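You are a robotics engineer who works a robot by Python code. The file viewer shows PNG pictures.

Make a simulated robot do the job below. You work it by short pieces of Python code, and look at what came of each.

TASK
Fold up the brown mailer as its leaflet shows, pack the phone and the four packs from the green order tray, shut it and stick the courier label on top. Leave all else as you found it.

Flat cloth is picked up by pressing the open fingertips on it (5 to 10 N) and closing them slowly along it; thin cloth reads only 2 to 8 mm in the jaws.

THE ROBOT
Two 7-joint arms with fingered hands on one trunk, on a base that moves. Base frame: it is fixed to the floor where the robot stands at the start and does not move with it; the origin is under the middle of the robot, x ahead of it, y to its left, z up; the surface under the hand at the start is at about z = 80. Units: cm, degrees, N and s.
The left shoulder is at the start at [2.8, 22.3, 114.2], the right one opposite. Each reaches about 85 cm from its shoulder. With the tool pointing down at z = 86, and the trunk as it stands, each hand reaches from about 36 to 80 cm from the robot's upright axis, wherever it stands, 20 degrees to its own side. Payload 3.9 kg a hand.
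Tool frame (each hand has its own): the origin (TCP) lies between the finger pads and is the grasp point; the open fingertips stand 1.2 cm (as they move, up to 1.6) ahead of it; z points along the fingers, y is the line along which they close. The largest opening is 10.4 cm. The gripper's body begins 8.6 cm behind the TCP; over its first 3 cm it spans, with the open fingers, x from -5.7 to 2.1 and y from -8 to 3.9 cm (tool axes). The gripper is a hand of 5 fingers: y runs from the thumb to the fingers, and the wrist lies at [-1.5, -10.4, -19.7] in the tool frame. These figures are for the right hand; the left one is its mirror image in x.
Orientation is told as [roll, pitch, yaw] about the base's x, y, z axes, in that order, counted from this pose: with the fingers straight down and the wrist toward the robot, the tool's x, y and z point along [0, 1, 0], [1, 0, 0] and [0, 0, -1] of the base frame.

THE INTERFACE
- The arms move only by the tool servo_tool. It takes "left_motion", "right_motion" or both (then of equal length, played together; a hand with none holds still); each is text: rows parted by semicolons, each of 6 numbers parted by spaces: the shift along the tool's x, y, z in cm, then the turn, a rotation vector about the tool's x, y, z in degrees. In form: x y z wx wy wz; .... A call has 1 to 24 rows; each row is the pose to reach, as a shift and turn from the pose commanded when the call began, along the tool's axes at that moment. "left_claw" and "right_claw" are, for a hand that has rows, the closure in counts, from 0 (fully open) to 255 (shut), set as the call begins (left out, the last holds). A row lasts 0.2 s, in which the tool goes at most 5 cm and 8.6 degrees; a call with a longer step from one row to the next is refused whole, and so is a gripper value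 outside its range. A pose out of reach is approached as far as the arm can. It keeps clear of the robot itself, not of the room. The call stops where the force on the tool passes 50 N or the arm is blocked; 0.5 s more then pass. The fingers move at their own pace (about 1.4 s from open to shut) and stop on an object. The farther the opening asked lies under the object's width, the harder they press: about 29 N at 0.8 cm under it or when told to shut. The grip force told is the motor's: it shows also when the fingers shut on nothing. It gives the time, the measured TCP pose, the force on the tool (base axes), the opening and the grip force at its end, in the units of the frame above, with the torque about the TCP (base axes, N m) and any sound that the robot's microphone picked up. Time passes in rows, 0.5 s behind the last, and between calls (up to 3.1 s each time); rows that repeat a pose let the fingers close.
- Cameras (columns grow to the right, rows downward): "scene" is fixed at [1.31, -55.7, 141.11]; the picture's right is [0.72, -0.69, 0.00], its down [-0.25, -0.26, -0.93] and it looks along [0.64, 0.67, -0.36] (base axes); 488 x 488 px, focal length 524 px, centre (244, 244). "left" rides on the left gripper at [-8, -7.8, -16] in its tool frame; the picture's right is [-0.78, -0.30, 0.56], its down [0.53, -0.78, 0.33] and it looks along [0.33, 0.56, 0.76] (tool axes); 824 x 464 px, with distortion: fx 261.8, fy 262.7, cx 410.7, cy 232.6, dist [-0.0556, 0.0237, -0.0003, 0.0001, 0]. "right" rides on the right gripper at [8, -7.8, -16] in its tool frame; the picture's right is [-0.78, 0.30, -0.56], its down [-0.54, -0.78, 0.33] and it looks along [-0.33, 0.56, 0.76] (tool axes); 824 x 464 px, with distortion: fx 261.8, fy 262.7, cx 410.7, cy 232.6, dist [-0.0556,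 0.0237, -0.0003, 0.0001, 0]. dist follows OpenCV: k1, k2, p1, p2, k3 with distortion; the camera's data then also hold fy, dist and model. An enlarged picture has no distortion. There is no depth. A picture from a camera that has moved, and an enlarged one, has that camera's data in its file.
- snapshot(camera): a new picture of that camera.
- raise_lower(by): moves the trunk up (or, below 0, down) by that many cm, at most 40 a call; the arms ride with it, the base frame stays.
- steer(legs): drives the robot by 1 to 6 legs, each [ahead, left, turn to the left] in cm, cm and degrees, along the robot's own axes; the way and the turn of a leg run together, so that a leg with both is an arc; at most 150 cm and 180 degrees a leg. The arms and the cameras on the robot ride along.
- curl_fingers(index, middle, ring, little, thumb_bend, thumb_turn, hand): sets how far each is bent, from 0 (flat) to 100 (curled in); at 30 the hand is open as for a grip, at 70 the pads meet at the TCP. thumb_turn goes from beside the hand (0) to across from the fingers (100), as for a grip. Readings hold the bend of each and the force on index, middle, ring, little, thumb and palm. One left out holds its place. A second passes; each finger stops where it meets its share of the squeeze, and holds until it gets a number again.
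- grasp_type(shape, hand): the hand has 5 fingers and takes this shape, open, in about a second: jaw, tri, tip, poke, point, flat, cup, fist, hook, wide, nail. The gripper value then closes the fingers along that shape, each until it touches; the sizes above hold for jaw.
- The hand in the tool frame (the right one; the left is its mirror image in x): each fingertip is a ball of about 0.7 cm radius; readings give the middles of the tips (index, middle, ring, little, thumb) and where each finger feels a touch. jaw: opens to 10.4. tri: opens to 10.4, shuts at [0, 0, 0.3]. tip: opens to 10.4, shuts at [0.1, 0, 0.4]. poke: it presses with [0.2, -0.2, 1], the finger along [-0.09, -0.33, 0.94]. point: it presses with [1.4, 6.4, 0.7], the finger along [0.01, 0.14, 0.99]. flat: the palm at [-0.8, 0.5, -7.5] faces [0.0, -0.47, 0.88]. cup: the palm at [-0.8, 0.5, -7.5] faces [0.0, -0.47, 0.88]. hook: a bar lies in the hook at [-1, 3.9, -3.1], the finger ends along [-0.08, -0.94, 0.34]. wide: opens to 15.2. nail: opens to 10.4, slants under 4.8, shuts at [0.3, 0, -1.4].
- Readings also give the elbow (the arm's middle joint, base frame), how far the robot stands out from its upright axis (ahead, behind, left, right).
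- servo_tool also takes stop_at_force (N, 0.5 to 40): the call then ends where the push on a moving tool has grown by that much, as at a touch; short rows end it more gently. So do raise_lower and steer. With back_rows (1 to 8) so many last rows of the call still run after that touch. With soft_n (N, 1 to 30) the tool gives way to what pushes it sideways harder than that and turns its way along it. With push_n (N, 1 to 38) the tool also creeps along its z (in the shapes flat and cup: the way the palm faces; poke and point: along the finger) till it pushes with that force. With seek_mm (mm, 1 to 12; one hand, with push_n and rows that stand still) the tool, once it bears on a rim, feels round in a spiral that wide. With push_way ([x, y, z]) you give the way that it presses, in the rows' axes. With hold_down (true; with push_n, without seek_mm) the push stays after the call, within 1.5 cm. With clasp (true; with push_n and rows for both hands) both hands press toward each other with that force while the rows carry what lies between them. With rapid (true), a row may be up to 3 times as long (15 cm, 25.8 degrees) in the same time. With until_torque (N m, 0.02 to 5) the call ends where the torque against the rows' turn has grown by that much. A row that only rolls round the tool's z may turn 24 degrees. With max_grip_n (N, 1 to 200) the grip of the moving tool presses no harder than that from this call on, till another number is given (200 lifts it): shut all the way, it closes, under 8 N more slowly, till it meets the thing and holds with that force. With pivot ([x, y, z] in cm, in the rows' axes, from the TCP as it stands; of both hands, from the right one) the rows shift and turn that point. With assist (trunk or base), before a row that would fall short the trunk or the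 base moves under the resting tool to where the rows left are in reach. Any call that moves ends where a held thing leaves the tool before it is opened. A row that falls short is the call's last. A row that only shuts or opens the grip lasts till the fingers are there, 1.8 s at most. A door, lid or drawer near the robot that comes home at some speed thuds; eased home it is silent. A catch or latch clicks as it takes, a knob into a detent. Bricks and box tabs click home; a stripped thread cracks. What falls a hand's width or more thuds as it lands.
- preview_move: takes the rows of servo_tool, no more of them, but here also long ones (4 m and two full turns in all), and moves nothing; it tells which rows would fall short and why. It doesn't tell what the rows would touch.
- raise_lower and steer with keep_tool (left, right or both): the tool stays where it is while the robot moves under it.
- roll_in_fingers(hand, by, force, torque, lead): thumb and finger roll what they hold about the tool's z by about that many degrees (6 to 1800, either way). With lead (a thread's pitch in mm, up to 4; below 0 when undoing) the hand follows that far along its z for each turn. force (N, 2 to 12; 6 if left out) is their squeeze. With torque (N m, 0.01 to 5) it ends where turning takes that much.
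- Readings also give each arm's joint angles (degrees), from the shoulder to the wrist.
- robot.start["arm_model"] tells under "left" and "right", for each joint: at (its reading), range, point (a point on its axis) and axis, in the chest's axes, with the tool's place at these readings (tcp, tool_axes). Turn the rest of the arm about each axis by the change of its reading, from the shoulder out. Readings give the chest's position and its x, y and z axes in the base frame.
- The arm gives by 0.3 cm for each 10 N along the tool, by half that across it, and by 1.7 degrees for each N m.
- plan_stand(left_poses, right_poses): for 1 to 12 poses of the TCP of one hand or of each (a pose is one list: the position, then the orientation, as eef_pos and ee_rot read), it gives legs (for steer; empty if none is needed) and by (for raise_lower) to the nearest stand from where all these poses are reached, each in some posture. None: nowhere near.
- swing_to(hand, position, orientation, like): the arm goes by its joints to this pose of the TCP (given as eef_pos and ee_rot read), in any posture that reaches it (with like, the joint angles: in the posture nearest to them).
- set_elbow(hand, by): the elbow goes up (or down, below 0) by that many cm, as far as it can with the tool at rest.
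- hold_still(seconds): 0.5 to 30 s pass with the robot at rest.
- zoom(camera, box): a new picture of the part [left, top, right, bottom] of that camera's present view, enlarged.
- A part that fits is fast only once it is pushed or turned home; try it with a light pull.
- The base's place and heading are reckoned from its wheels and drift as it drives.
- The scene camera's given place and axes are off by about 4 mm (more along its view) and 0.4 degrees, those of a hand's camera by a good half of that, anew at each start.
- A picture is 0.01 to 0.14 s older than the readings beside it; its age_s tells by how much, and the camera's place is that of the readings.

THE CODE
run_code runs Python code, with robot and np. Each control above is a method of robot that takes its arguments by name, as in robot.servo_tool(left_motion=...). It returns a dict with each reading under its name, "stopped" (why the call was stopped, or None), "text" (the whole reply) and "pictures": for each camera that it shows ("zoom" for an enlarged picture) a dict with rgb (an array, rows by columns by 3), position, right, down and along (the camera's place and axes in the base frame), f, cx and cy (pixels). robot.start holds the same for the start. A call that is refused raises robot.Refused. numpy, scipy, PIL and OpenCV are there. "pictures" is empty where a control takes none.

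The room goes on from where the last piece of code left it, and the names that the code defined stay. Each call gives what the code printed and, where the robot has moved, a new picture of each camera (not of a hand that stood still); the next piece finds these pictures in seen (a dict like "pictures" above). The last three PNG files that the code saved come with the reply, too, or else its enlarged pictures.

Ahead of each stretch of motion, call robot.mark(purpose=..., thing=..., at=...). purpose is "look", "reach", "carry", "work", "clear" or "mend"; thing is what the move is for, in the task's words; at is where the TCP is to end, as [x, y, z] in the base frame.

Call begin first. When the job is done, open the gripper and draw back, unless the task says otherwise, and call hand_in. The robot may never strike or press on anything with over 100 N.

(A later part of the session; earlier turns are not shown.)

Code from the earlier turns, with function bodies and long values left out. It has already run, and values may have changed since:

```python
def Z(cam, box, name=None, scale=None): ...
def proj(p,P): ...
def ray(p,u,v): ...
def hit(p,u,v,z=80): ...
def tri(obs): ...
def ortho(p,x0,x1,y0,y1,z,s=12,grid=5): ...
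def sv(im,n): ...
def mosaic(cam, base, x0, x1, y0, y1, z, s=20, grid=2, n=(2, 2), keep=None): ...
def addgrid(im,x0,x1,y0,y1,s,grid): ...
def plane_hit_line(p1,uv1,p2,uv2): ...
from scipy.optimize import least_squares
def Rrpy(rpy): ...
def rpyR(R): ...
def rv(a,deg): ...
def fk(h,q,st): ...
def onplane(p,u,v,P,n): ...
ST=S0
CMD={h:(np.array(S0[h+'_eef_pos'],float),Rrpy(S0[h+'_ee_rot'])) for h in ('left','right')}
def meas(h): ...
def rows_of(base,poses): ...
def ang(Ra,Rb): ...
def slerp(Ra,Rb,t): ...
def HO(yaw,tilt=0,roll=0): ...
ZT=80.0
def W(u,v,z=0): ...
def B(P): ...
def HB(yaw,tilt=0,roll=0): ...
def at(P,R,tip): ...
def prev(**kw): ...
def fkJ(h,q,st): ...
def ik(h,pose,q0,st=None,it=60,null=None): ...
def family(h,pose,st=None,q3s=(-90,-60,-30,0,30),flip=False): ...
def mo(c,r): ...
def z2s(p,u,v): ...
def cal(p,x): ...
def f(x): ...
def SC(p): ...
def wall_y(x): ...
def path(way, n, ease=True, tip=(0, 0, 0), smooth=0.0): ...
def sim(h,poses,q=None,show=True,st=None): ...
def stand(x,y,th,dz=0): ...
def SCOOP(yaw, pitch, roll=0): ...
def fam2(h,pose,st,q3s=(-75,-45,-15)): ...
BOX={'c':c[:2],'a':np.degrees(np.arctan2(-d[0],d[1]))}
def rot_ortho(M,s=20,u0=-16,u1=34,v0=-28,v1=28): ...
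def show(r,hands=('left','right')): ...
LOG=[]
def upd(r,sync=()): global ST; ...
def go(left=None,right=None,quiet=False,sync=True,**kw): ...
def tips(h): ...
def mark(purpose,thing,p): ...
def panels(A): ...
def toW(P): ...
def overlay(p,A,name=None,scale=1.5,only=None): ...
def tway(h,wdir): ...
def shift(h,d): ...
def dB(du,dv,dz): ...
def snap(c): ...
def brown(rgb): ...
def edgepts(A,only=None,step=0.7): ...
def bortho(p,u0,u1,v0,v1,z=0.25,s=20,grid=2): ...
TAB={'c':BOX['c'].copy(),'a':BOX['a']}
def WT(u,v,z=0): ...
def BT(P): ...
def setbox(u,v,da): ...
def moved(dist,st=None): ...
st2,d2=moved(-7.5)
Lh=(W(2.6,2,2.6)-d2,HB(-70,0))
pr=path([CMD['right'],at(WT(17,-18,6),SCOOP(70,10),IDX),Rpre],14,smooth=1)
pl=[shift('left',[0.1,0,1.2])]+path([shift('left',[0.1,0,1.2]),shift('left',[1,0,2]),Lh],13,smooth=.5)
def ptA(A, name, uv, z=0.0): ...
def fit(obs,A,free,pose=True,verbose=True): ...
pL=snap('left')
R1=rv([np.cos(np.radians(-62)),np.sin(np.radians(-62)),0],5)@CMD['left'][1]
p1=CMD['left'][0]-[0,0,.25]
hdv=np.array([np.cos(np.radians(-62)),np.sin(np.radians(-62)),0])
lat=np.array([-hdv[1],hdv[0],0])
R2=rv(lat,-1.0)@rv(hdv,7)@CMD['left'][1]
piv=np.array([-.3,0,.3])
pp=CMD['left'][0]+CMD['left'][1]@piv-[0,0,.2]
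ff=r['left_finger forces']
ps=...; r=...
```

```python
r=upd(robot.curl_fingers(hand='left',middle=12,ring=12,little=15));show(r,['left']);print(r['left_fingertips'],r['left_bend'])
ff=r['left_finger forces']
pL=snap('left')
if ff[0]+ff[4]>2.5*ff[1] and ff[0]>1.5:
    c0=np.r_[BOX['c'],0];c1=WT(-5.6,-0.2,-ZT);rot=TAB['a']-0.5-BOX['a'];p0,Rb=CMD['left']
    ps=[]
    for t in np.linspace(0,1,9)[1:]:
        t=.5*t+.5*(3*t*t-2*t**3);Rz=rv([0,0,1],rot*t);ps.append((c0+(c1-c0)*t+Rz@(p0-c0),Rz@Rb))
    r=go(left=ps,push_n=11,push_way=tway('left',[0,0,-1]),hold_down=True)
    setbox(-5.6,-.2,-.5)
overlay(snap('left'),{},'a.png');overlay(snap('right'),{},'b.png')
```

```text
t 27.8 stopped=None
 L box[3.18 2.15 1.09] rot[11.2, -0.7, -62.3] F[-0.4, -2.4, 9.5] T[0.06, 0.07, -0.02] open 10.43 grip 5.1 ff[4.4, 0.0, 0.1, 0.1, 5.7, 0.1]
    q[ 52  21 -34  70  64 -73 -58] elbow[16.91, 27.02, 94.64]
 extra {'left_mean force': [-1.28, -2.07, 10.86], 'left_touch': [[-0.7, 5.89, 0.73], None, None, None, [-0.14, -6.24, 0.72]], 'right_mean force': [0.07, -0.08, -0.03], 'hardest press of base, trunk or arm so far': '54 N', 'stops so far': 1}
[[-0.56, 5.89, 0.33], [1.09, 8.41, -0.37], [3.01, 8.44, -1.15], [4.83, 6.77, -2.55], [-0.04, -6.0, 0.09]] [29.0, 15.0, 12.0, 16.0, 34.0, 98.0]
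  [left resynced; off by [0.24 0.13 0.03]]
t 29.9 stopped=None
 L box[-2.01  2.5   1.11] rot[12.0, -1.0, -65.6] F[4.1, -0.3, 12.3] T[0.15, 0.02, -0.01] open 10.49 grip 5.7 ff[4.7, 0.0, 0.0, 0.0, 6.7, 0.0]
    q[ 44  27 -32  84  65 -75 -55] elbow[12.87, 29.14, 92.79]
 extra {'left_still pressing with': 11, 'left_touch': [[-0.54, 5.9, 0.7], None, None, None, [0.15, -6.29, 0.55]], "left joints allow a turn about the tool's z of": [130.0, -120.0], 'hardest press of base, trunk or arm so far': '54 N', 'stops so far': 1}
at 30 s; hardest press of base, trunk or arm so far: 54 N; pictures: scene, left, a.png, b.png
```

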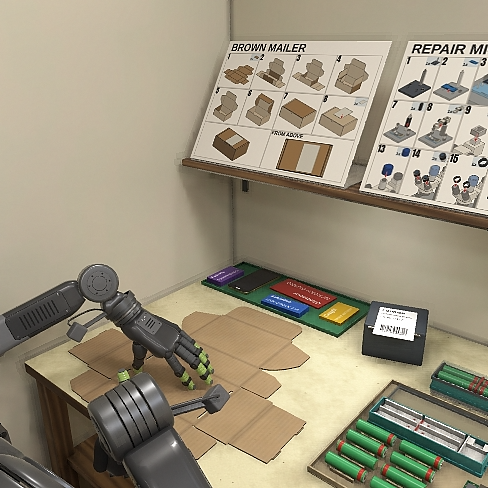

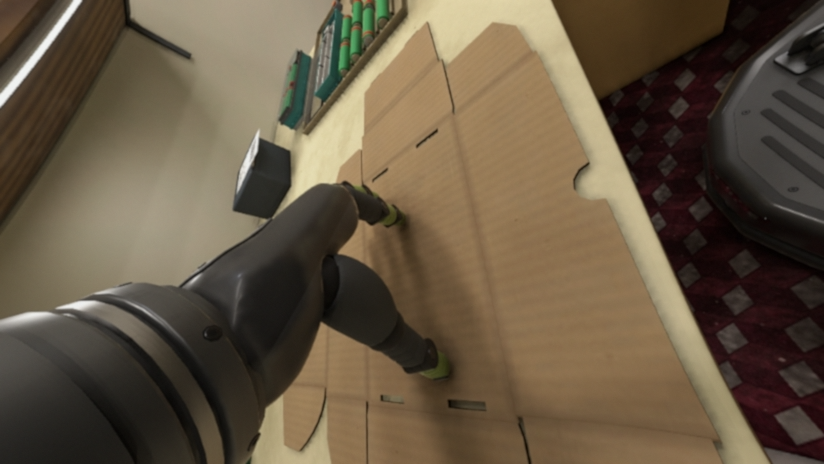

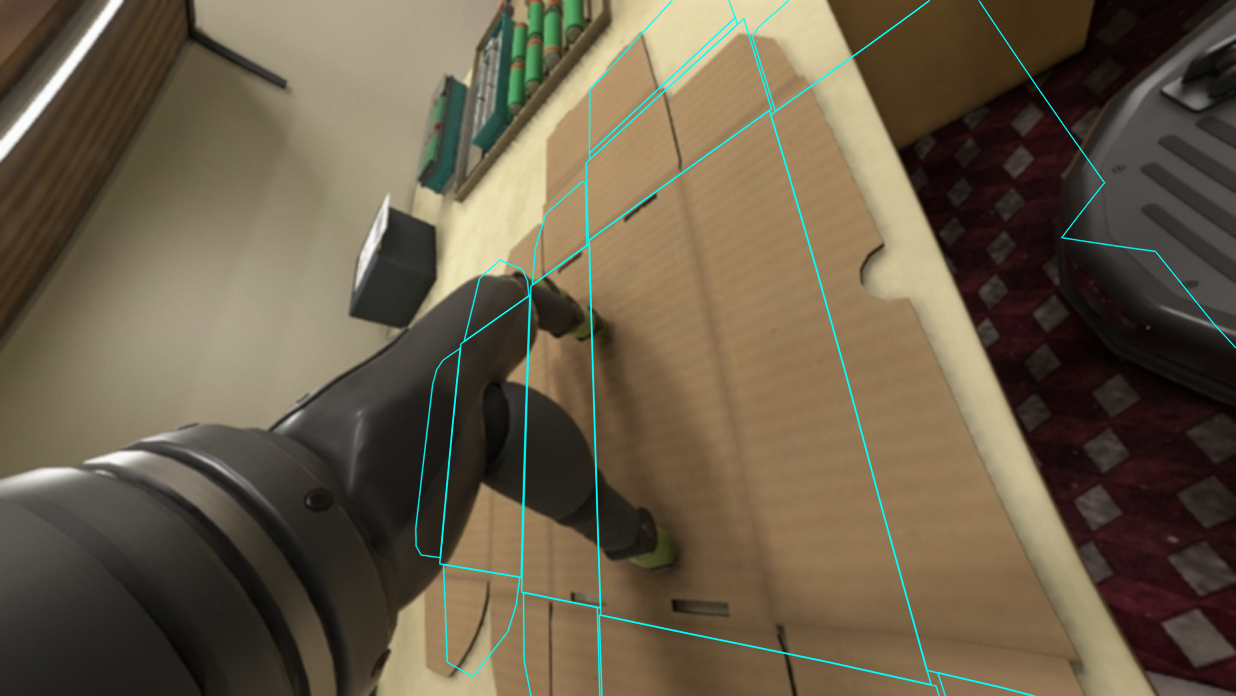

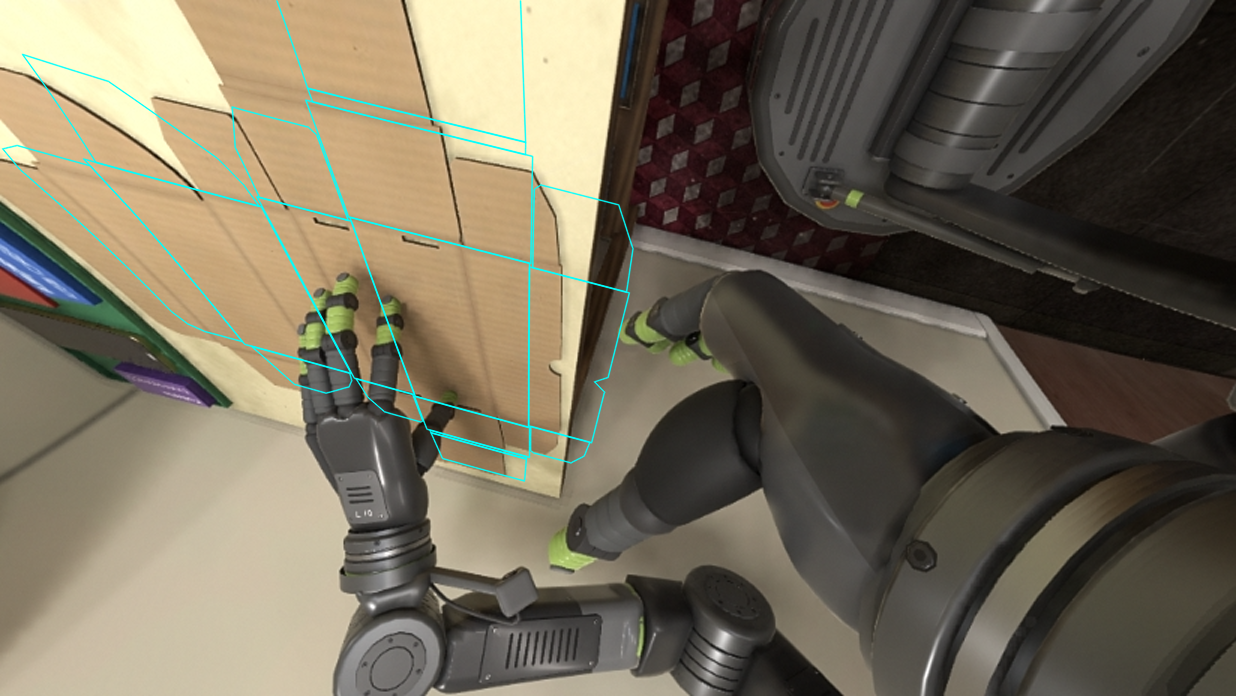

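```python
pL=snap('left')
fit([(pL,'base',(3.37,10.13),(392.7,399)),(pL,'base',(-3.37,10.13),(467,405)),(pL,'base',(3.37,-10.13),(380,175)),(pL,'base',(-3.37,-10.13),(427.3,138.5))],{},[])
r=upd(robot.grasp_type(shape='wide',hand='left'),('left',));show(r,['left']);print(r['left_fingertips'],r['left_bend']);print(B(tips('left')).round(2))
```

```text
box at [-1.09 -0.31] turn 2.8 {} res [0.06 0.04 0.01 0.03]
t 30.8 stopped=None
 L box[-1.25  2.59  0.28] rot[11.3, -0.9, -65.7] F[0.1, 0.3, -0.6] T[0.0, 0.0, -0.03] open 14.97 grip 0.1 ff[0.0, 0.1, 0.0, 0.1, 0.0, 0.0]
    q[ 44  27 -32  84  65 -75 -55] elbow[12.68, 29.18, 92.65]
 extra {'hardest press of base, trunk or arm so far': '54 N', 'stops so far': 1}
[[-0.61, 8.26, -1.38], [1.04, 8.38, -1.35], [2.75, 8.35, -1.5], [4.39, 7.46, -3.45], [0.08, -8.23, -1.37]] [15.0, 15.0, 13.0, 4.0, 0.0, 100.0]
[[ 0.23 -5.56  1.64]
 [ 1.82 -5.22  1.94]
 [ 3.39 -4.72  2.42]
 [ 4.31 -3.49  4.64]
 [-3.75 10.46  1.51]]
at 31 s; hardest press of base, trunk or arm so far: 54 N; pictures: scene, left
```

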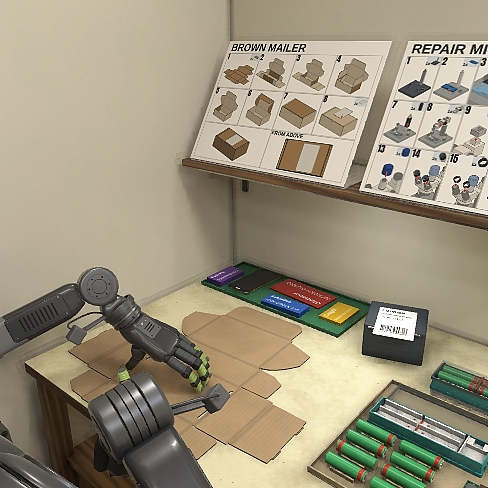

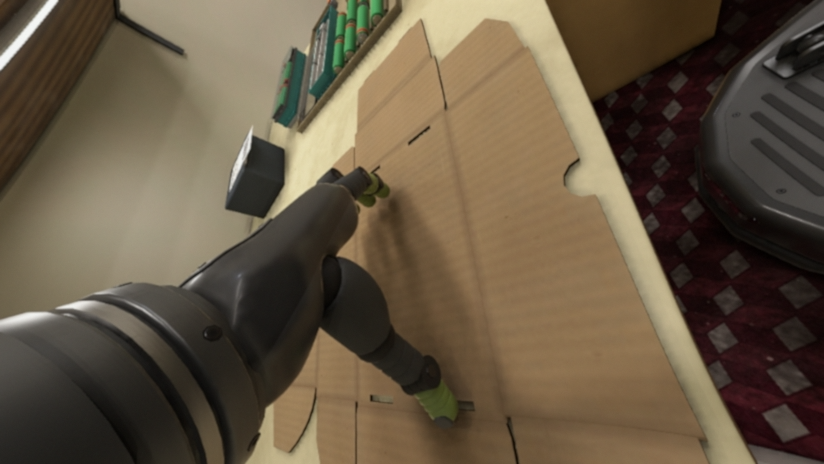

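```python
Lp_=(W(2.6,0.8,0.0),HB(-78,0,1.5))
ps=path([CMD['left'],(W(1.2,1.3,0.7),HB(-76,0,4)),Lp_],6,smooth=.3)+[(Lp_[0]-[0,0,.45],Lp_[1])]
r=go(left=ps,quiet=True)
r=go(left=[shift('left',[0,0,-.2])]*2,push_n=9,push_way=tway('left',[0,0,-1]));print(B(tips('left')).round(2))
def drag(h,u,v,da,n,force,hold=True,**kw):
    c0=np.r_[BOX['c'],0];c1=WT(u,v,-ZT);rot=TAB['a']+da-BOX['a'];p0,Rb=CMD[h];ps=[]
    for t in np.linspace(0,1,n+1)[1:]:
        t=.5*t+.5*(3*t*t-2*t**3);Rz=rv([0,0,1],rot*t);ps.append((c0+(c1-c0)*t+Rz@(p0-c0),Rz@Rb))
    r=go(**{h:ps},push_n=force,push_way=tway(h,[0,0,-1]),hold_down=hold,**kw);setbox(u,v,da);return r
r=drag('left',-5.7,-.2,-.5,8,9)
overlay(snap('left'),{},'a.png');overlay(snap('right'),{},'b.png')
```

```text
[left resynced; off by [-4.    1.12  0.77]]
  [left resynced; off by [ 0.08  0.08 -0.59]]
t 32.4 stopped=None
 L box[-1.12  2.53 -0.47] rot[11.3, -0.8, -65.7] F[-1.1, 0.3, 3.2] T[0.17, 0.1, 0.02] open 15.18 grip 0.1 ff[0.6, 0.1, 0.0, 0.0, 2.6, 0.1]
    q[ 44  27 -33  83  65 -74 -56] elbow[12.6, 29.02, 92.27]
 extra {'left_touch': [[-0.7, 8.25, -0.91], None, None, None, [-0.09, -8.3, -1.0]], "left joints allow a turn about the tool's z of": [130.0, -120.0], 'hardest press of base, trunk or arm so far': '54 N', 'stops so far': 1}
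[[ 0.34 -5.7   1.05]
 [ 2.04 -5.19  1.11]
 [ 3.55 -4.82  1.88]
 [ 4.51 -3.64  4.02]
 [-3.79 10.57  1.05]]
  [left resynced; off by [ 0.13 -0.02 -0.21]]
t 34.3 stopped=None
 L box[-5.44  2.89 -0.68] rot[11.7, -0.7, -68.8] F[4.2, 0.2, 9.0] T[0.24, 0.13, -0.07] open 15.16 grip 0.1 ff[2.6, 0.6, 0.1, 0.0, 6.3, 0.0]
    q[ 38  31 -32  93  67 -75 -55] elbow[9.77, 30.94, 91.57]
 extra {'left_still pressing with': 9, 'left_touch': [[-0.75, 8.3, -0.91], [0.7, 8.82, -0.55], None, None, [-0.23, -8.37, -1.02]], "left joints allow a turn about the tool's z of": [150.0, -120.0], 'hardest press of base, trunk or arm so far': '54 N', 'stops so far': 1}
at 34 s; hardest press of base, trunk or arm so far: 54 N; pictures: scene, left, a.png, b.png
```

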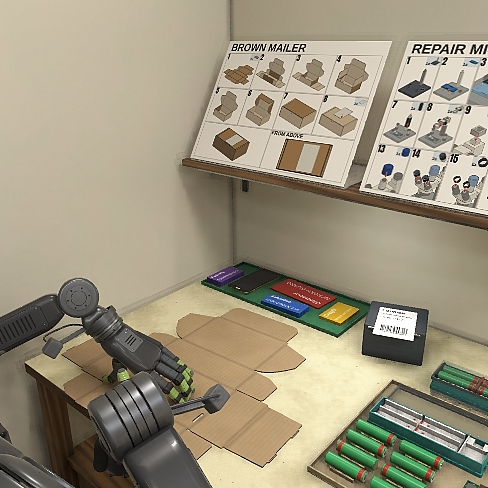

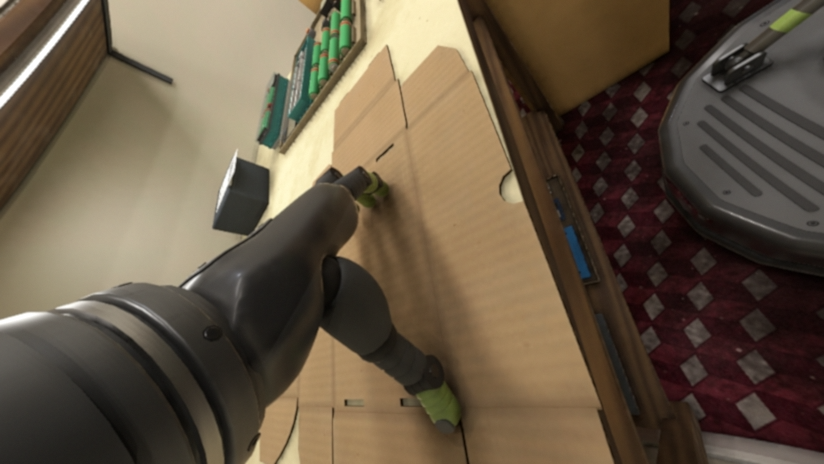

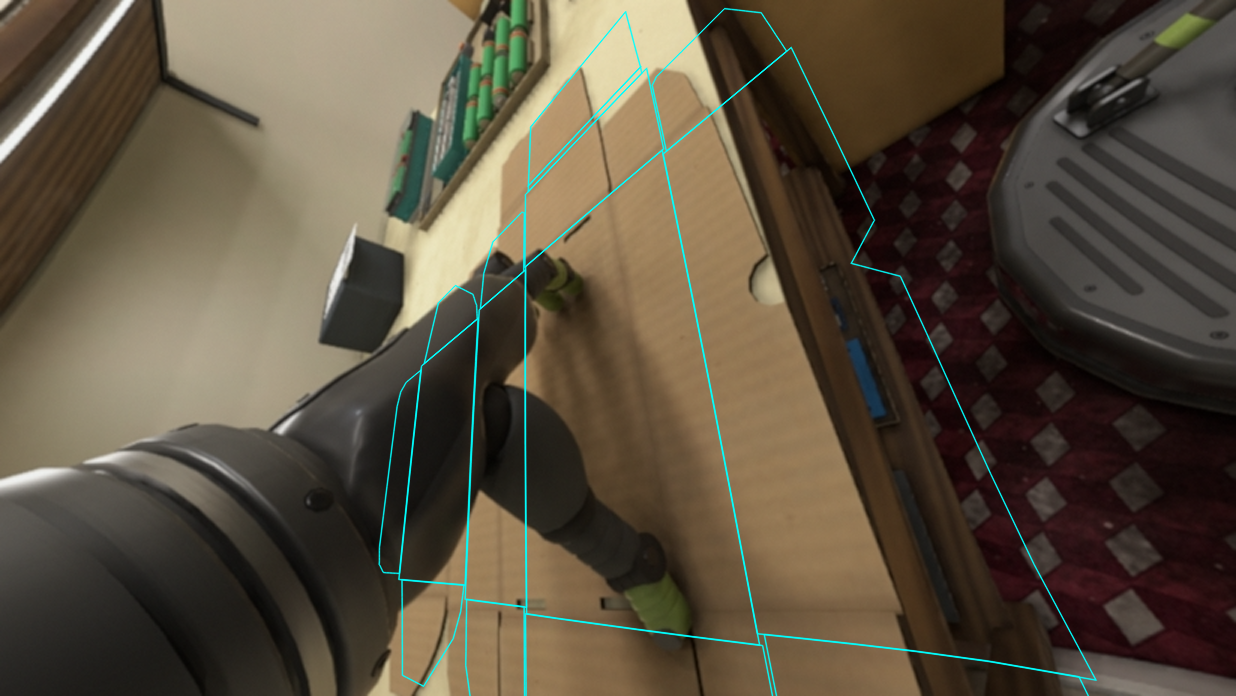

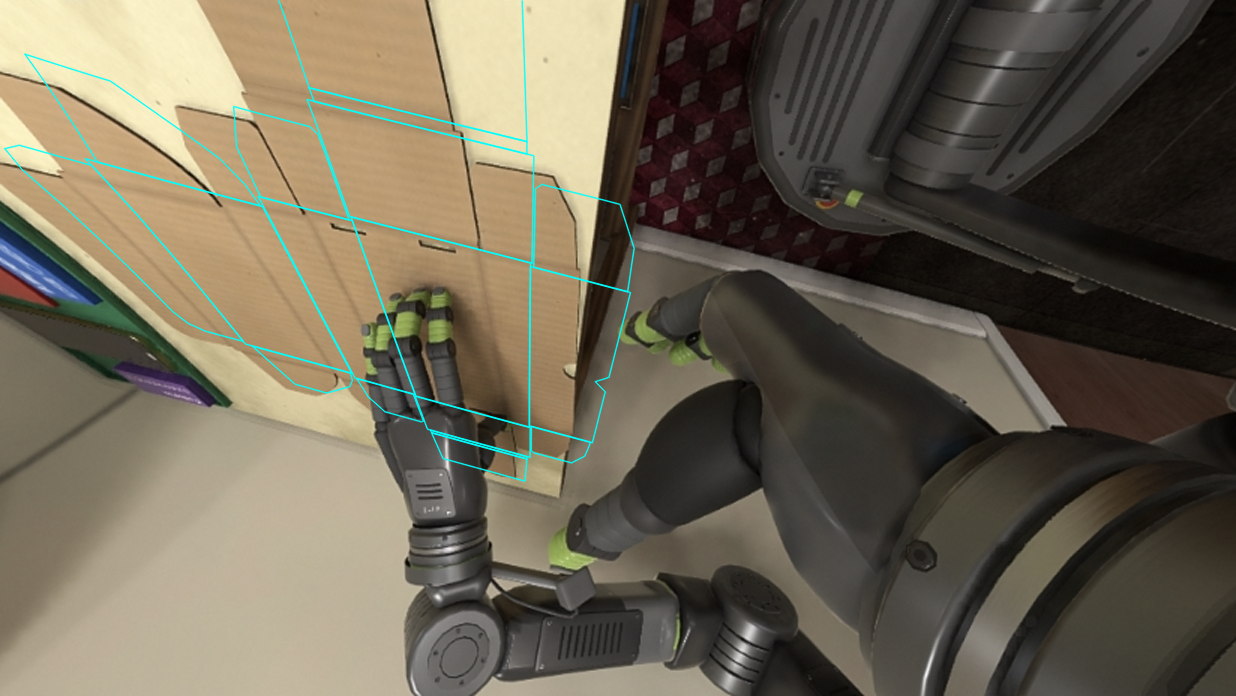

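```python
print(LOG[-3]['text'][:1500])
print('....',LOG[-3]['text'][-500:])
pL=snap('left')
fit([(pL,'base',(3.37,10.13),(353.5,403)),(pL,'base',(-3.37,-10.13),(385,152.5)),(pL,'F',(-13.45,10.5),(602,409)),(pL,'F',(-13.45,-10.5),(472,72))],{},[])
print('edge',[BT(hit(pL,*uv,80)).round(2) for uv in [(459,0),(519,185)]])
```

```text
t: 31.4
left_eef_pos: [48.3, 14.66, 80.32]
left_ee_rot: [11.3, -0.9, -65.7]
left_contact_force: [0.6, 0.7, 0.1]
left_wrist_torque: [0.0, -0.03, 0.03]
left_opening: 15.17
left_grip_force: 0.1
left_shape: wide
left_bend: [14.0, 16.0, 13.0, 1.0, 0.0, 100.0]
left_finger forces: [0.0, 0.0, 0.0, 0.0, 0.0, 0.0]
left_fingertips: [[-0.62, 8.33, -1.56], [1.13, 8.32, -1.27], [2.81, 8.4, -1.72], [4.46, 7.57, -3.58], [-0.04, -8.32, -1.58]]
left_joint angles: [44.0, 26.9, -32.4, 84.1, 65.3, -75.0, -55.1]
left_elbow: [12.68, 29.18, 92.65]
right_eef_pos: [32.13, 0.13, 90.52]
right_ee_rot: [-2.4, 80.0, -115.5]
right_contact_force: [-0.4, -0.3, 0.1]
right_wrist_torque: [0.03, 0.02, -0.01]
right_opening: 10.31
right_grip_force: 0.1
right_shape: jaw
right_bend: [32.0, 30.0, 30.0, 30.0, 30.0, 97.0]
right_finger forces: [0.0, 0.0, 0.0, 0.0, 0.0, 0.0]
right_fingertips: [[0.54, 5.35, 0.38], [-1.13, 5.9, 0.42], [-2.75, 5.91, -0.01], [-4.34, 5.66, -1.89], [0.03, -5.86, 0.14]]
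right_joint angles: [30.3, 24.0, -51.5, 137.6, -149.5, 86.2, 18.9]
right_elbow: [22.6, -40.38, 87.36]
left joints allow a turn about the tool's z of: [130.0, -120.0]
trunk travel left (down, up): [-25.9, 13.3]
robot x, y, heading: [-2.23, -10.77, 12.6]
stands out: [60.8, 38.9, 44.0, 41.6]
chest position: [-3.07, -11.34, 114.27]
chest axes: [[0.9735, 0.2191, -0.0655], [-0.2196, 0.9756, -0.0005], [0.0638, 0.0148, 0.9978]]
hardest press of base, trunk or arm so far: 54 N
stops so far: 1
stopped in row 1 (left hand): the held thing l
.... 38, 87.36]
left joints allow a turn about the tool's z of: [130.0, -120.0]
trunk travel left (down, up): [-25.9, 13.3]
robot x, y, heading: [-2.23, -10.77, 12.6]
stands out: [60.8, 38.9, 44.0, 41.6]
chest position: [-3.07, -11.34, 114.27]
chest axes: [[0.9735, 0.2191, -0.0655], [-0.2196, 0.9756, -0.0005], [0.0638, 0.0148, 0.9978]]
hardest press of base, trunk or arm so far: 54 N
stops so far: 1
stopped in row 1 (left hand): the held thing left the tool; the commanded pose is now the measured one
box at [-2.3  -0.14] turn 2.9 {} res [0.08 0.09 0.07 0.19]
edge [array([-15.95, -20.28,   0.  ]), array([-15.76,  -0.9 ,   0.  ])]
at 34 s; hardest press of base, trunk or arm so far: 54 N; pictures: none, as the robot has not moved
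```

```python
class Stop(Exception): pass
_go=go
def go(*a,ok=False,**k):
    r=_go(*a,**k)
    if r['stopped'] and not ok and 'stop_at_force' not in k:
        print('STOPPED:',r['stopped']); show(r); raise Stop(r['stopped'])
    return r
WI=np.array([-0.62,8.3,-1.5])
CMD['left']=(CMD['left'][0]-[0,0,.65],CMD['left'][1])
Rw=HB(-72,-5,5)
tg=at(W(7.7,-20.5,0.85),Rw,WI)
pl=path([CMD['left'],shift('left',[0.3,-.3,2.3]),at(W(7.5,-19.5,2.4),Rw,WI),tg],12,smooth=.3)
o=sim('left',pl);print(prev(left=pl))
mark('reach','brown mailer',tg[0])
r=go(left=pl);print(B(tips('left')).round(2))
overlay(snap('left'),{},'a.png');Z('scene',[200,330,320,450],'b.png',1.5)
```

```text
l 0 [ 39.  31. -32.  92.  67. -75. -55.] err 0.0 elbow [10. 31. 92.] wrist [38. 23. 99.] wall 10.0
  l 2 [ 42.  28. -33.  90.  65. -77. -52.] err 0.0 elbow [12. 30. 92.] wrist [ 40.  22. 101.] wall 11.2
  l 4 [ 47.  22. -36.  84.  62. -78. -49.] err 0.0 elbow [15. 27. 93.] wrist [ 43.  18. 101.] wall 14.1
  l 6 [ 52.  15. -39.  75.  59. -78. -47.] err 0.0 elbow [18. 24. 94.] wrist [ 46.  15. 102.] wall 17.5
  l 8 [ 57.   8. -41.  65.  57. -77. -46.] err 0.0 elbow [21. 21. 96.] wrist [ 50.  12. 102.] wall 21.0
  l 10 [ 60.   3. -42.  56.  56. -75. -47.] err 0.0 elbow [23. 18. 98.] wrist [ 52.   9. 102.] wall 23.8
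  l 11 [ 60.   2. -42.  54.  56. -73. -48.] err 0.0 elbow [23. 17. 97.] wrist [ 52.   9. 101.] wall 24.4
every row is in reach
left fingertips at the last pose, as now bent (base frame): [[58.9, -6.8, 81.1], [60.4, -6.0, 81.0], [62.0, -5.4, 81.6], [63.1, -4.3, 83.7], [51.9, 8.3, 82.6]]
  [left off [-0.19  0.06  0.1 ] 0.6 deg]
t 37.2 stopped=None
 L box[  5.58 -12.21   0.24] rot[4.5, 4.8, -63.8] F[0.3, -0.1, 0.5] T[0.02, -0.02, 0.0] open 15.13 grip 0.0 ff[0.0, 0.0, 0.1, 0.0, 0.0, 0.0]
    q[ 60   3 -42  56  56 -74 -47] elbow[23.42, 18.01, 96.97]
 extra {"left joints allow a turn about the tool's z of": [30.0, -70.0], 'hardest press of base, trunk or arm so far': '54 N', 'stops so far': 1}
[[  7.48 -20.21   0.91]
 [  9.16 -19.89   0.89]
 [ 10.76 -19.5    1.47]
 [ 12.08 -18.54   3.67]
 [  2.93  -4.48   2.43]]
at 37 s; hardest press of base, trunk or arm so far: 54 N; pictures: scene, left, a.png, b.png
```

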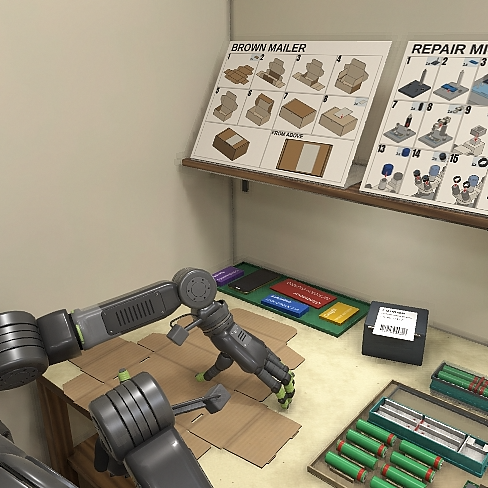

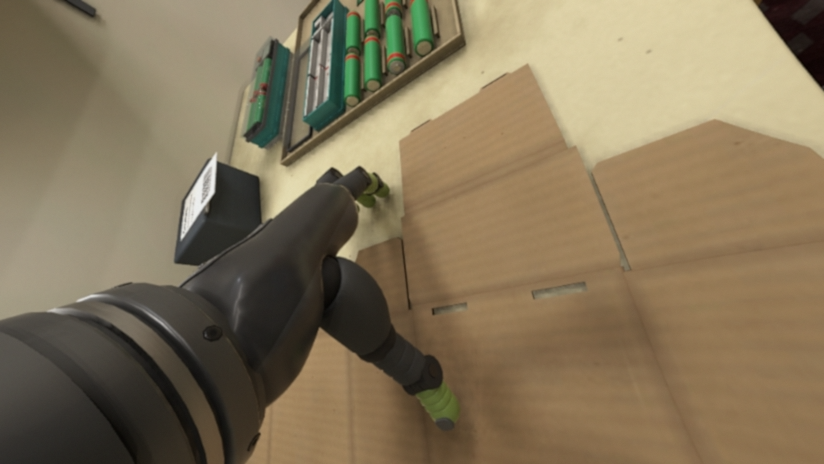

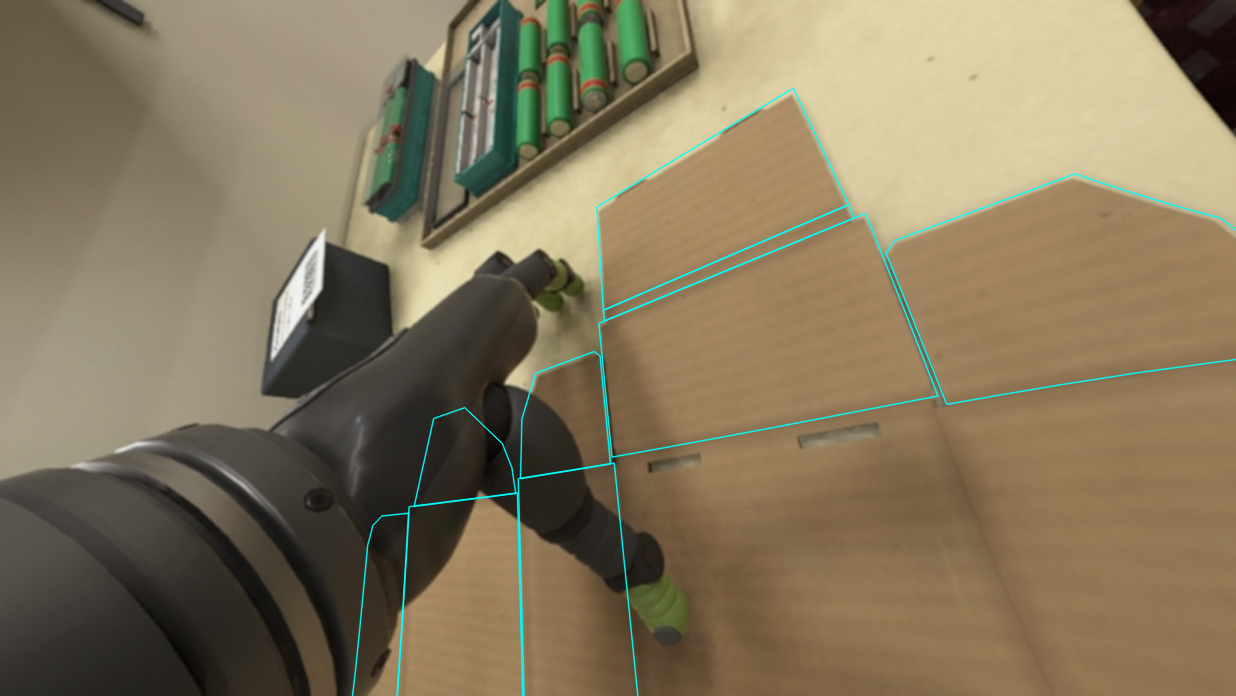

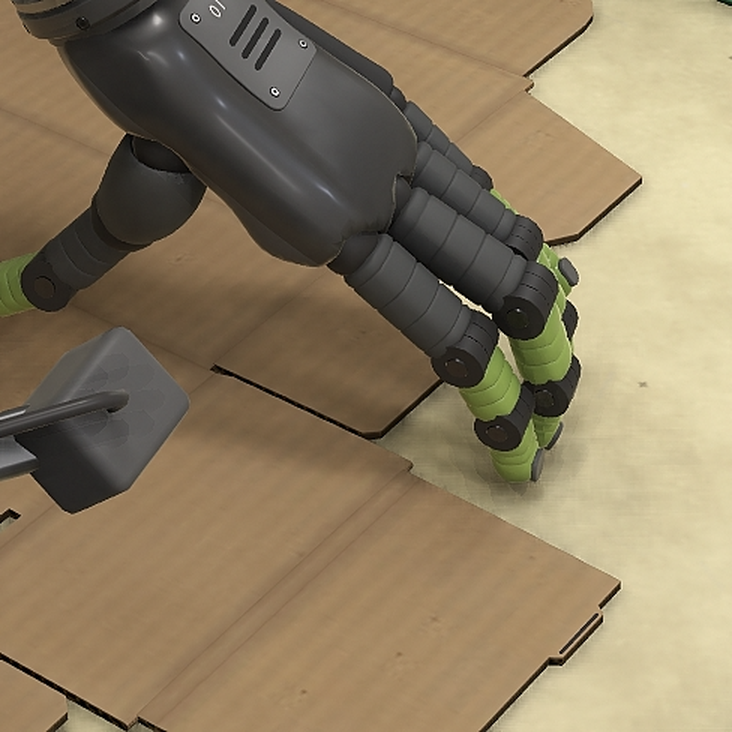

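```python
mark('work','brown mailer',CMD['left'][0]+dB(-5.6,0,-.4))
ps=[shift('left',dB(-.15,0,-.25)),shift('left',dB(-.5,0,-.42))]+[shift('left',dB(-.5-5.3*t,0.4*t,-.42)) for t in (.1,.22,.36,.5,.64,.78,.9,1)]
r=go(left=ps);print(B(tips('left')).round(2))
pL=snap('left');overlay(pL,{},'a.png')
```

```text
[left off [-0.27 -0.19  0.28] 0.6 deg]
t 39.6 stopped=None
 L box[ -0.34 -12.05   0.  ] rot[4.7, 4.5, -63.7] F[0.2, -0.2, 2.2] T[-0.1, -0.07, 0.04] open 15.16 grip 0.1 ff[0.3, 1.3, 0.0, 0.0, 0.0, 0.0]
    q[ 51  10 -43  77  54 -78 -37] elbow[19.0, 20.97, 93.07]
 extra {'left_touch': [[-1.02, 8.09, -0.97], [0.73, 8.75, -0.66], None, None, None], "left joints allow a turn about the tool's z of": [60.0, -50.0], 'hardest press of base, trunk or arm so far': '54 N', 'stops so far': 1}
[[  1.58 -20.3    0.75]
 [  3.25 -19.71   0.7 ]
 [  4.84 -19.32   1.28]
 [  6.15 -18.34   3.49]
 [ -3.01  -4.3    2.14]]
at 40 s; hardest press of base, trunk or arm so far: 54 N; pictures: scene, left, a.png
```

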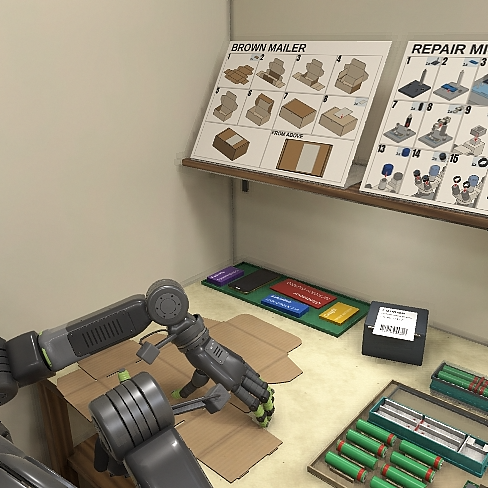

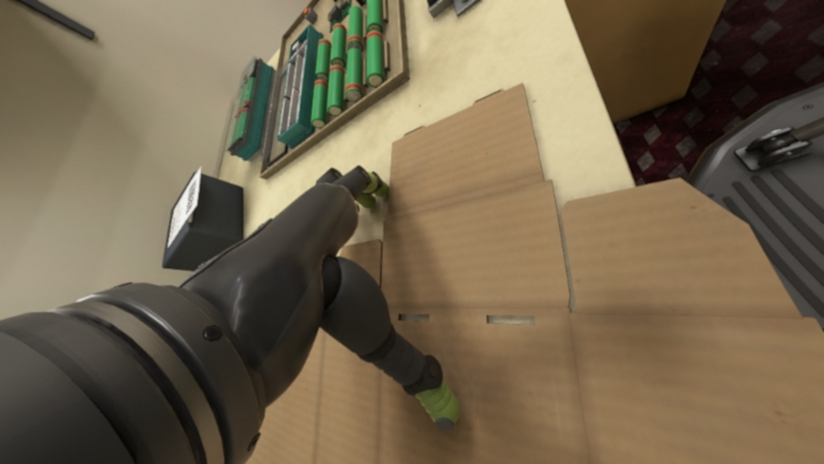

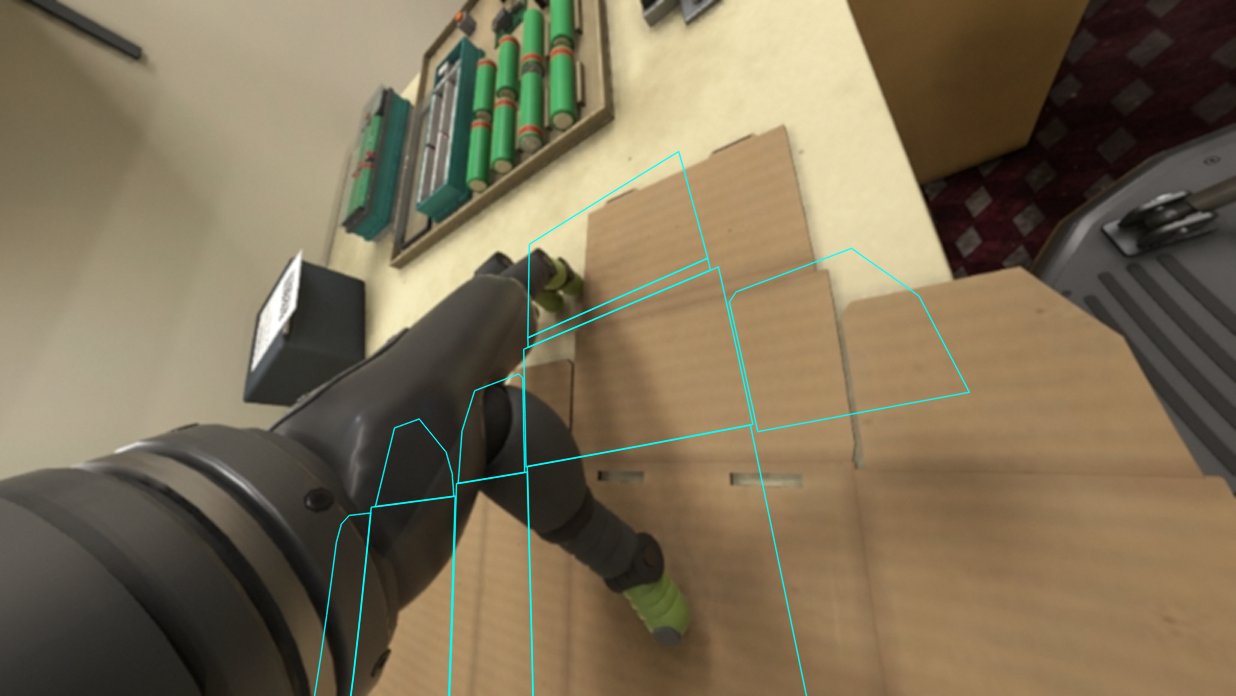

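```python
fit([(pL,'base',(3.37,-10.13),(414,317.3)),(pL,'base',(-3.37,-10.13),(510.7,320)),(pL,'IR',(-5.85,-25.5),(523,84)),(pL,'IR',(5.85,-25.5),(393,142)),(pL,'eFR',(-11.65,-16.45),(680,178)),(pL,'F',(-13.45,-10.5),(815,318))],{},[])
for uv in [(-13.45,-10.5),(-13.45,0),(-13.45,10.5),(-6.45,-10.5),(-5.85,25.5),(5.85,25.5),(32.3,-9)]: print(uv,BT(W(*uv)).round(1))
overlay(snap('right'),{},'a.png');overlay(SC(Z('scene',[20,280,330,488])),{},'b.png',2)
```

```text
box at [-4.2   0.69] turn -4.5 {} res [0.18 0.13 0.26 0.22 0.1  0.16]
(-13.45, -10.5) [-18.4  -8.7   0. ]
(-13.45, 0) [-17.6   1.8   0. ]
(-13.45, 10.5) [-16.8  12.2   0. ]
(-6.45, -10.5) [-11.5  -9.3   0. ]
(-5.85, 25.5) [-8.  26.6  0. ]
(5.85, 25.5) [ 3.6 25.6  0. ]
(32.3, -9) [ 27.3 -10.8   0. ]
at 40 s; hardest press of base, trunk or arm so far: 54 N; pictures: a.png, b.png
```

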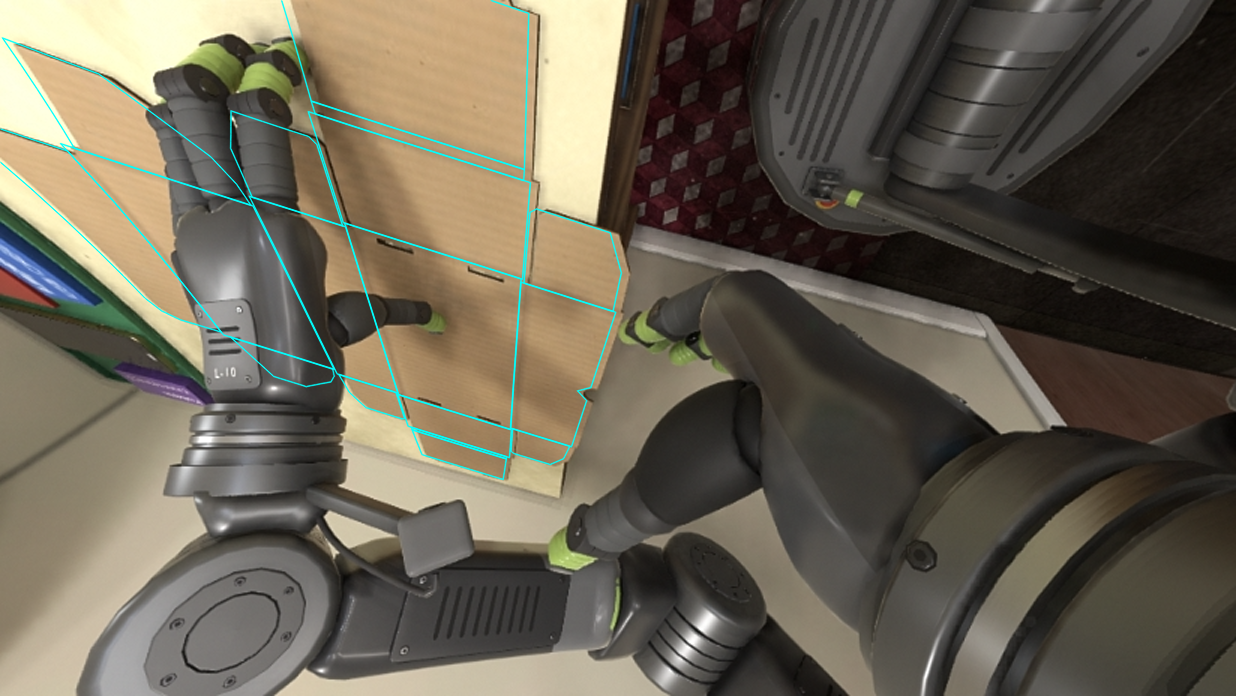

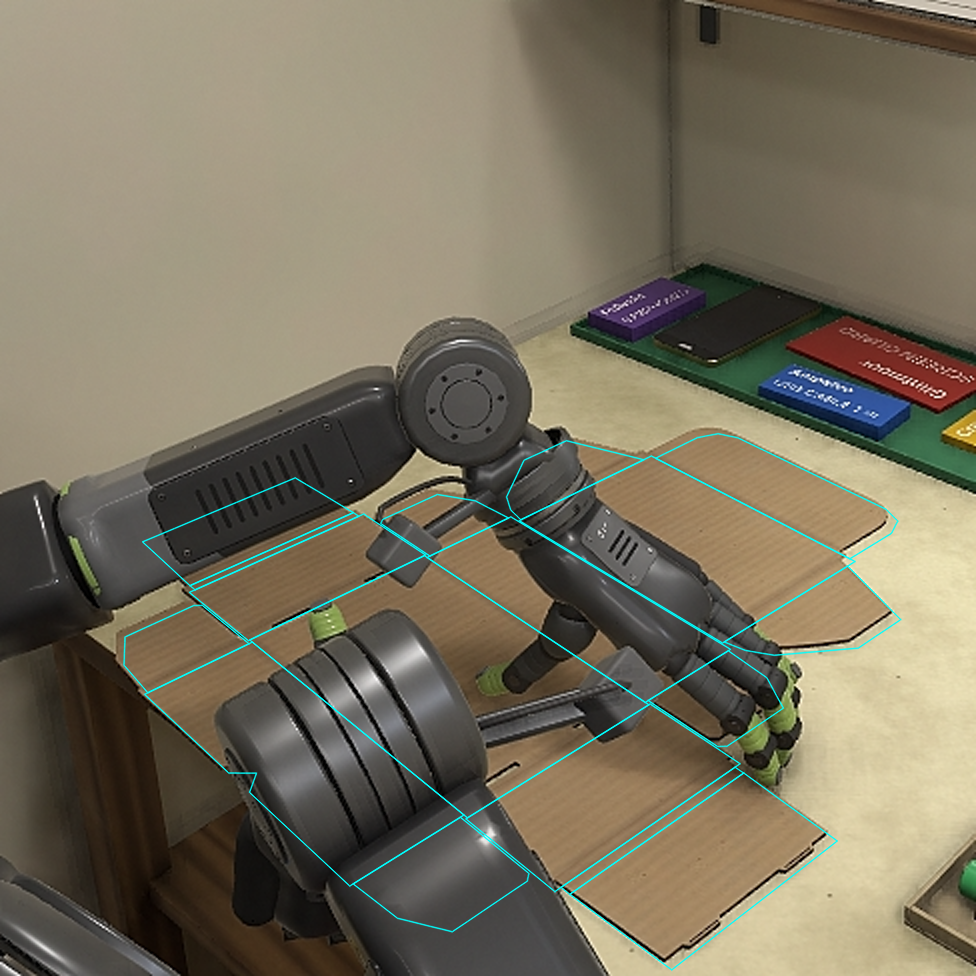

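```python
BOX['c']=BOX['c']+dB(-.15,0.05,0)[:2]
IDX=np.array(ST['right_fingertips'][0]);RF=SCOOP(64,10)
Lh=(W(2.7,0.6,-0.2),HB(-78,0,2))
pl=path([CMD['left'],shift('left',dB(.6,.5,1.8)),(W(2.7,0,1.4),HB(-78,0,2)),Lh],12,smooth=.3)
pr=path([CMD['right'],at(W(-15.8,-9.5,-1.0),RF,IDX),at(W(-14.8,-8.3,-2.4),RF,IDX),at(W(-12.4,-7,-2.4),RF,IDX)],12,smooth=.3)
o=sim('left',pl);o=sim('right',pr);print(prev(left=pl,right=pr))
mark('reach','brown mailer',pr[-1][0])
r=go(left=pl,right=pr)
r=go(left=[shift('left',[0,0,-.25]),shift('left',[0,0,-.5]),shift('left',[0,0,-.6]),shift('left',[0,0,-.6])],push_n=9,push_way=tway('left',[0,0,-1]),hold_down=True)
print(B(tips('left')).round(2),B(tips('right')).round(2))
overlay(snap('left'),{},'a.png');overlay(snap('right'),{},'b.png')
```

```text
l 0 [ 52.   9. -43.  75.  54. -79. -38.] err 0.0 elbow [20. 21. 94.] wrist [ 46.   9. 101.] wall 20.8
  l 2 [ 53.  11. -42.  75.  56. -80. -40.] err 0.0 elbow [20. 22. 94.] wrist [ 47.  10. 102.] wall 19.9
  l 4 [ 53.  14. -40.  74.  62. -81. -47.] err 0.0 elbow [19. 23. 94.] wrist [ 47.  14. 102.] wall 18.1
  l 6 [ 53.  17. -37.  72.  67. -83. -55.] err 0.0 elbow [19. 25. 95.] wrist [ 47.  18. 102.] wall 16.5
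  l 8 [ 54.  19. -36.  69.  71. -86. -62.] err 0.0 elbow [18. 26. 95.] wrist [ 48.  22. 101.] wall 15.2
  l 10 [ 54.  20. -35.  66.  73. -86. -67.] err 0.0 elbow [18. 27. 95.] wrist [ 48.  24. 100.] wall 14.6
  l 11 [ 53.  20. -35.  65.  73. -86. -69.] err 0.0 elbow [18. 27. 95.] wrist [ 48.  24. 100.] wall 14.6
  r 0 [  30.   24.  -52.  137. -151.   85.   19.] err 0.0 elbow [ 22. -40.  87.] wrist [ 24. -15. 104.] 
  r 2 [  28.   22.  -55.  135. -155.   84.   19.] err 0.0 elbow [ 21. -40.  86.] wrist [ 23. -14. 102.] 
  r 4 [  26.   21.  -58.  132. -159.   81.   19.] err 0.0 elbow [ 20. -39.  86.] wrist [ 22. -13. 100.] 
  r 6 [  25.   19.  -60.  128. -163.   79.   20.] err 0.0 elbow [ 20. -38.  85.] wrist [ 22. -11.  98.] 
  r 8 [  25.   17.  -60.  124. -164.   76.   19.] err 0.0 elbow [ 20. -37.  85.] wrist [ 23. -10.  97.] 
  r 10 [  27.   16.  -60.  121. -162.   75.   18.] err 0.0 elbow [ 21. -37.  85.] wrist [24. -9. 97.] 
  r 11 [  28.   16.  -59.  119. -161.   74.   18.] err 0.0 elbow [ 21. -36.  85.] wrist [25. -9. 97.] 
every row is in reach
left fingertips at the last pose, as now bent (base frame): [[50.1, 5.5, 81.5], [51.8, 5.9, 81.3], [53.5, 6.2, 81.8], [54.9, 7.2, 83.8], [47.1, 21.9, 81.4]]
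right fingertips at the last pose, as now bent (base frame): [[34.2, 6.0, 77.6], [32.6, 6.7, 77.1], [30.9, 7.0, 77.1], [28.7, 6.0, 77.7], [34.4, 7.9, 88.7]]
  [left off [-0.05 -0.01  0.13] 0.5 deg]
  [right off [-0.09  0.12 -0.18] 0.1 deg]
t 43.1 stopped=None
 L box[ 2.65  0.59 -0.07] rot[1.7, -0.4, -77.2] F[0.5, 0.3, -0.8] T[0.02, 0.0, 0.0] open 15.16 grip 0.1 ff[0.0, 0.1, 0.1, 0.0, 0.0, 0.0]
    q[ 53  20 -34  65  73 -86 -68] elbow[17.81, 27.04, 95.18]
 R box[-12.73  -6.14   2.75] rot[-0.3, 79.9, -115.6] F[0.0, 1.1, -0.2] T[-0.02, -0.04, 0.0] open 10.25 grip 0.0 ff[0.1, 0.0, 0.0, 0.1, 0.0, 0.0]
    q[  28   16  -59  120 -161   74   18] elbow[20.52, -36.36, 85.19]
 extra {"left joints allow a turn about the tool's z of": [50.0, -180.0], "right joints allow a turn about the tool's z of": [170.0, 0.0], 'hardest press of base, trunk or arm so far': '54 N', 'stops so far': 1}
  [left resynced; off by [-0.08 -0.05  0.14]]
t 44.1 stopped=None
 L box[ 2.62  0.55 -0.66] rot[2.2, -0.7, -77.2] F[-0.7, 1.5, 10.1] T[0.0, -0.03, 0.0] open 15.18 grip 0.1 ff[0.3, 4.9, 0.1, 0.0, 5.4, 0.1]
    q[ 53  20 -34  65  73 -85 -69] elbow[17.56, 26.52, 94.95]
 extra {'left_still pressing with': 9, 'left_touch': [[-0.59, 8.2, -0.75], [0.74, 8.77, -0.78], None, None, [-0.01, -8.45, -0.98]], "left joints allow a turn about the tool's z of": [50.0, -190.0], 'hardest press of base, trunk or arm so far': '54 N', 'stops so far': 1}
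[[ 3.66 -7.66  0.91]
 [ 5.41 -7.47  0.89]
 [ 7.05 -7.07  1.27]
 [ 8.51 -6.03  3.36]
 [ 0.8   8.85  0.85]] [[-12.56  -7.16  -2.85]
 [-14.08  -6.34  -2.9 ]
 [-15.72  -6.01  -2.83]
 [-17.94  -6.94  -2.26]
 [-12.25  -5.25   8.72]]
at 44 s; hardest press of base, trunk or arm so far: 54 N; pictures: scene, right, left, a.png, b.png
```

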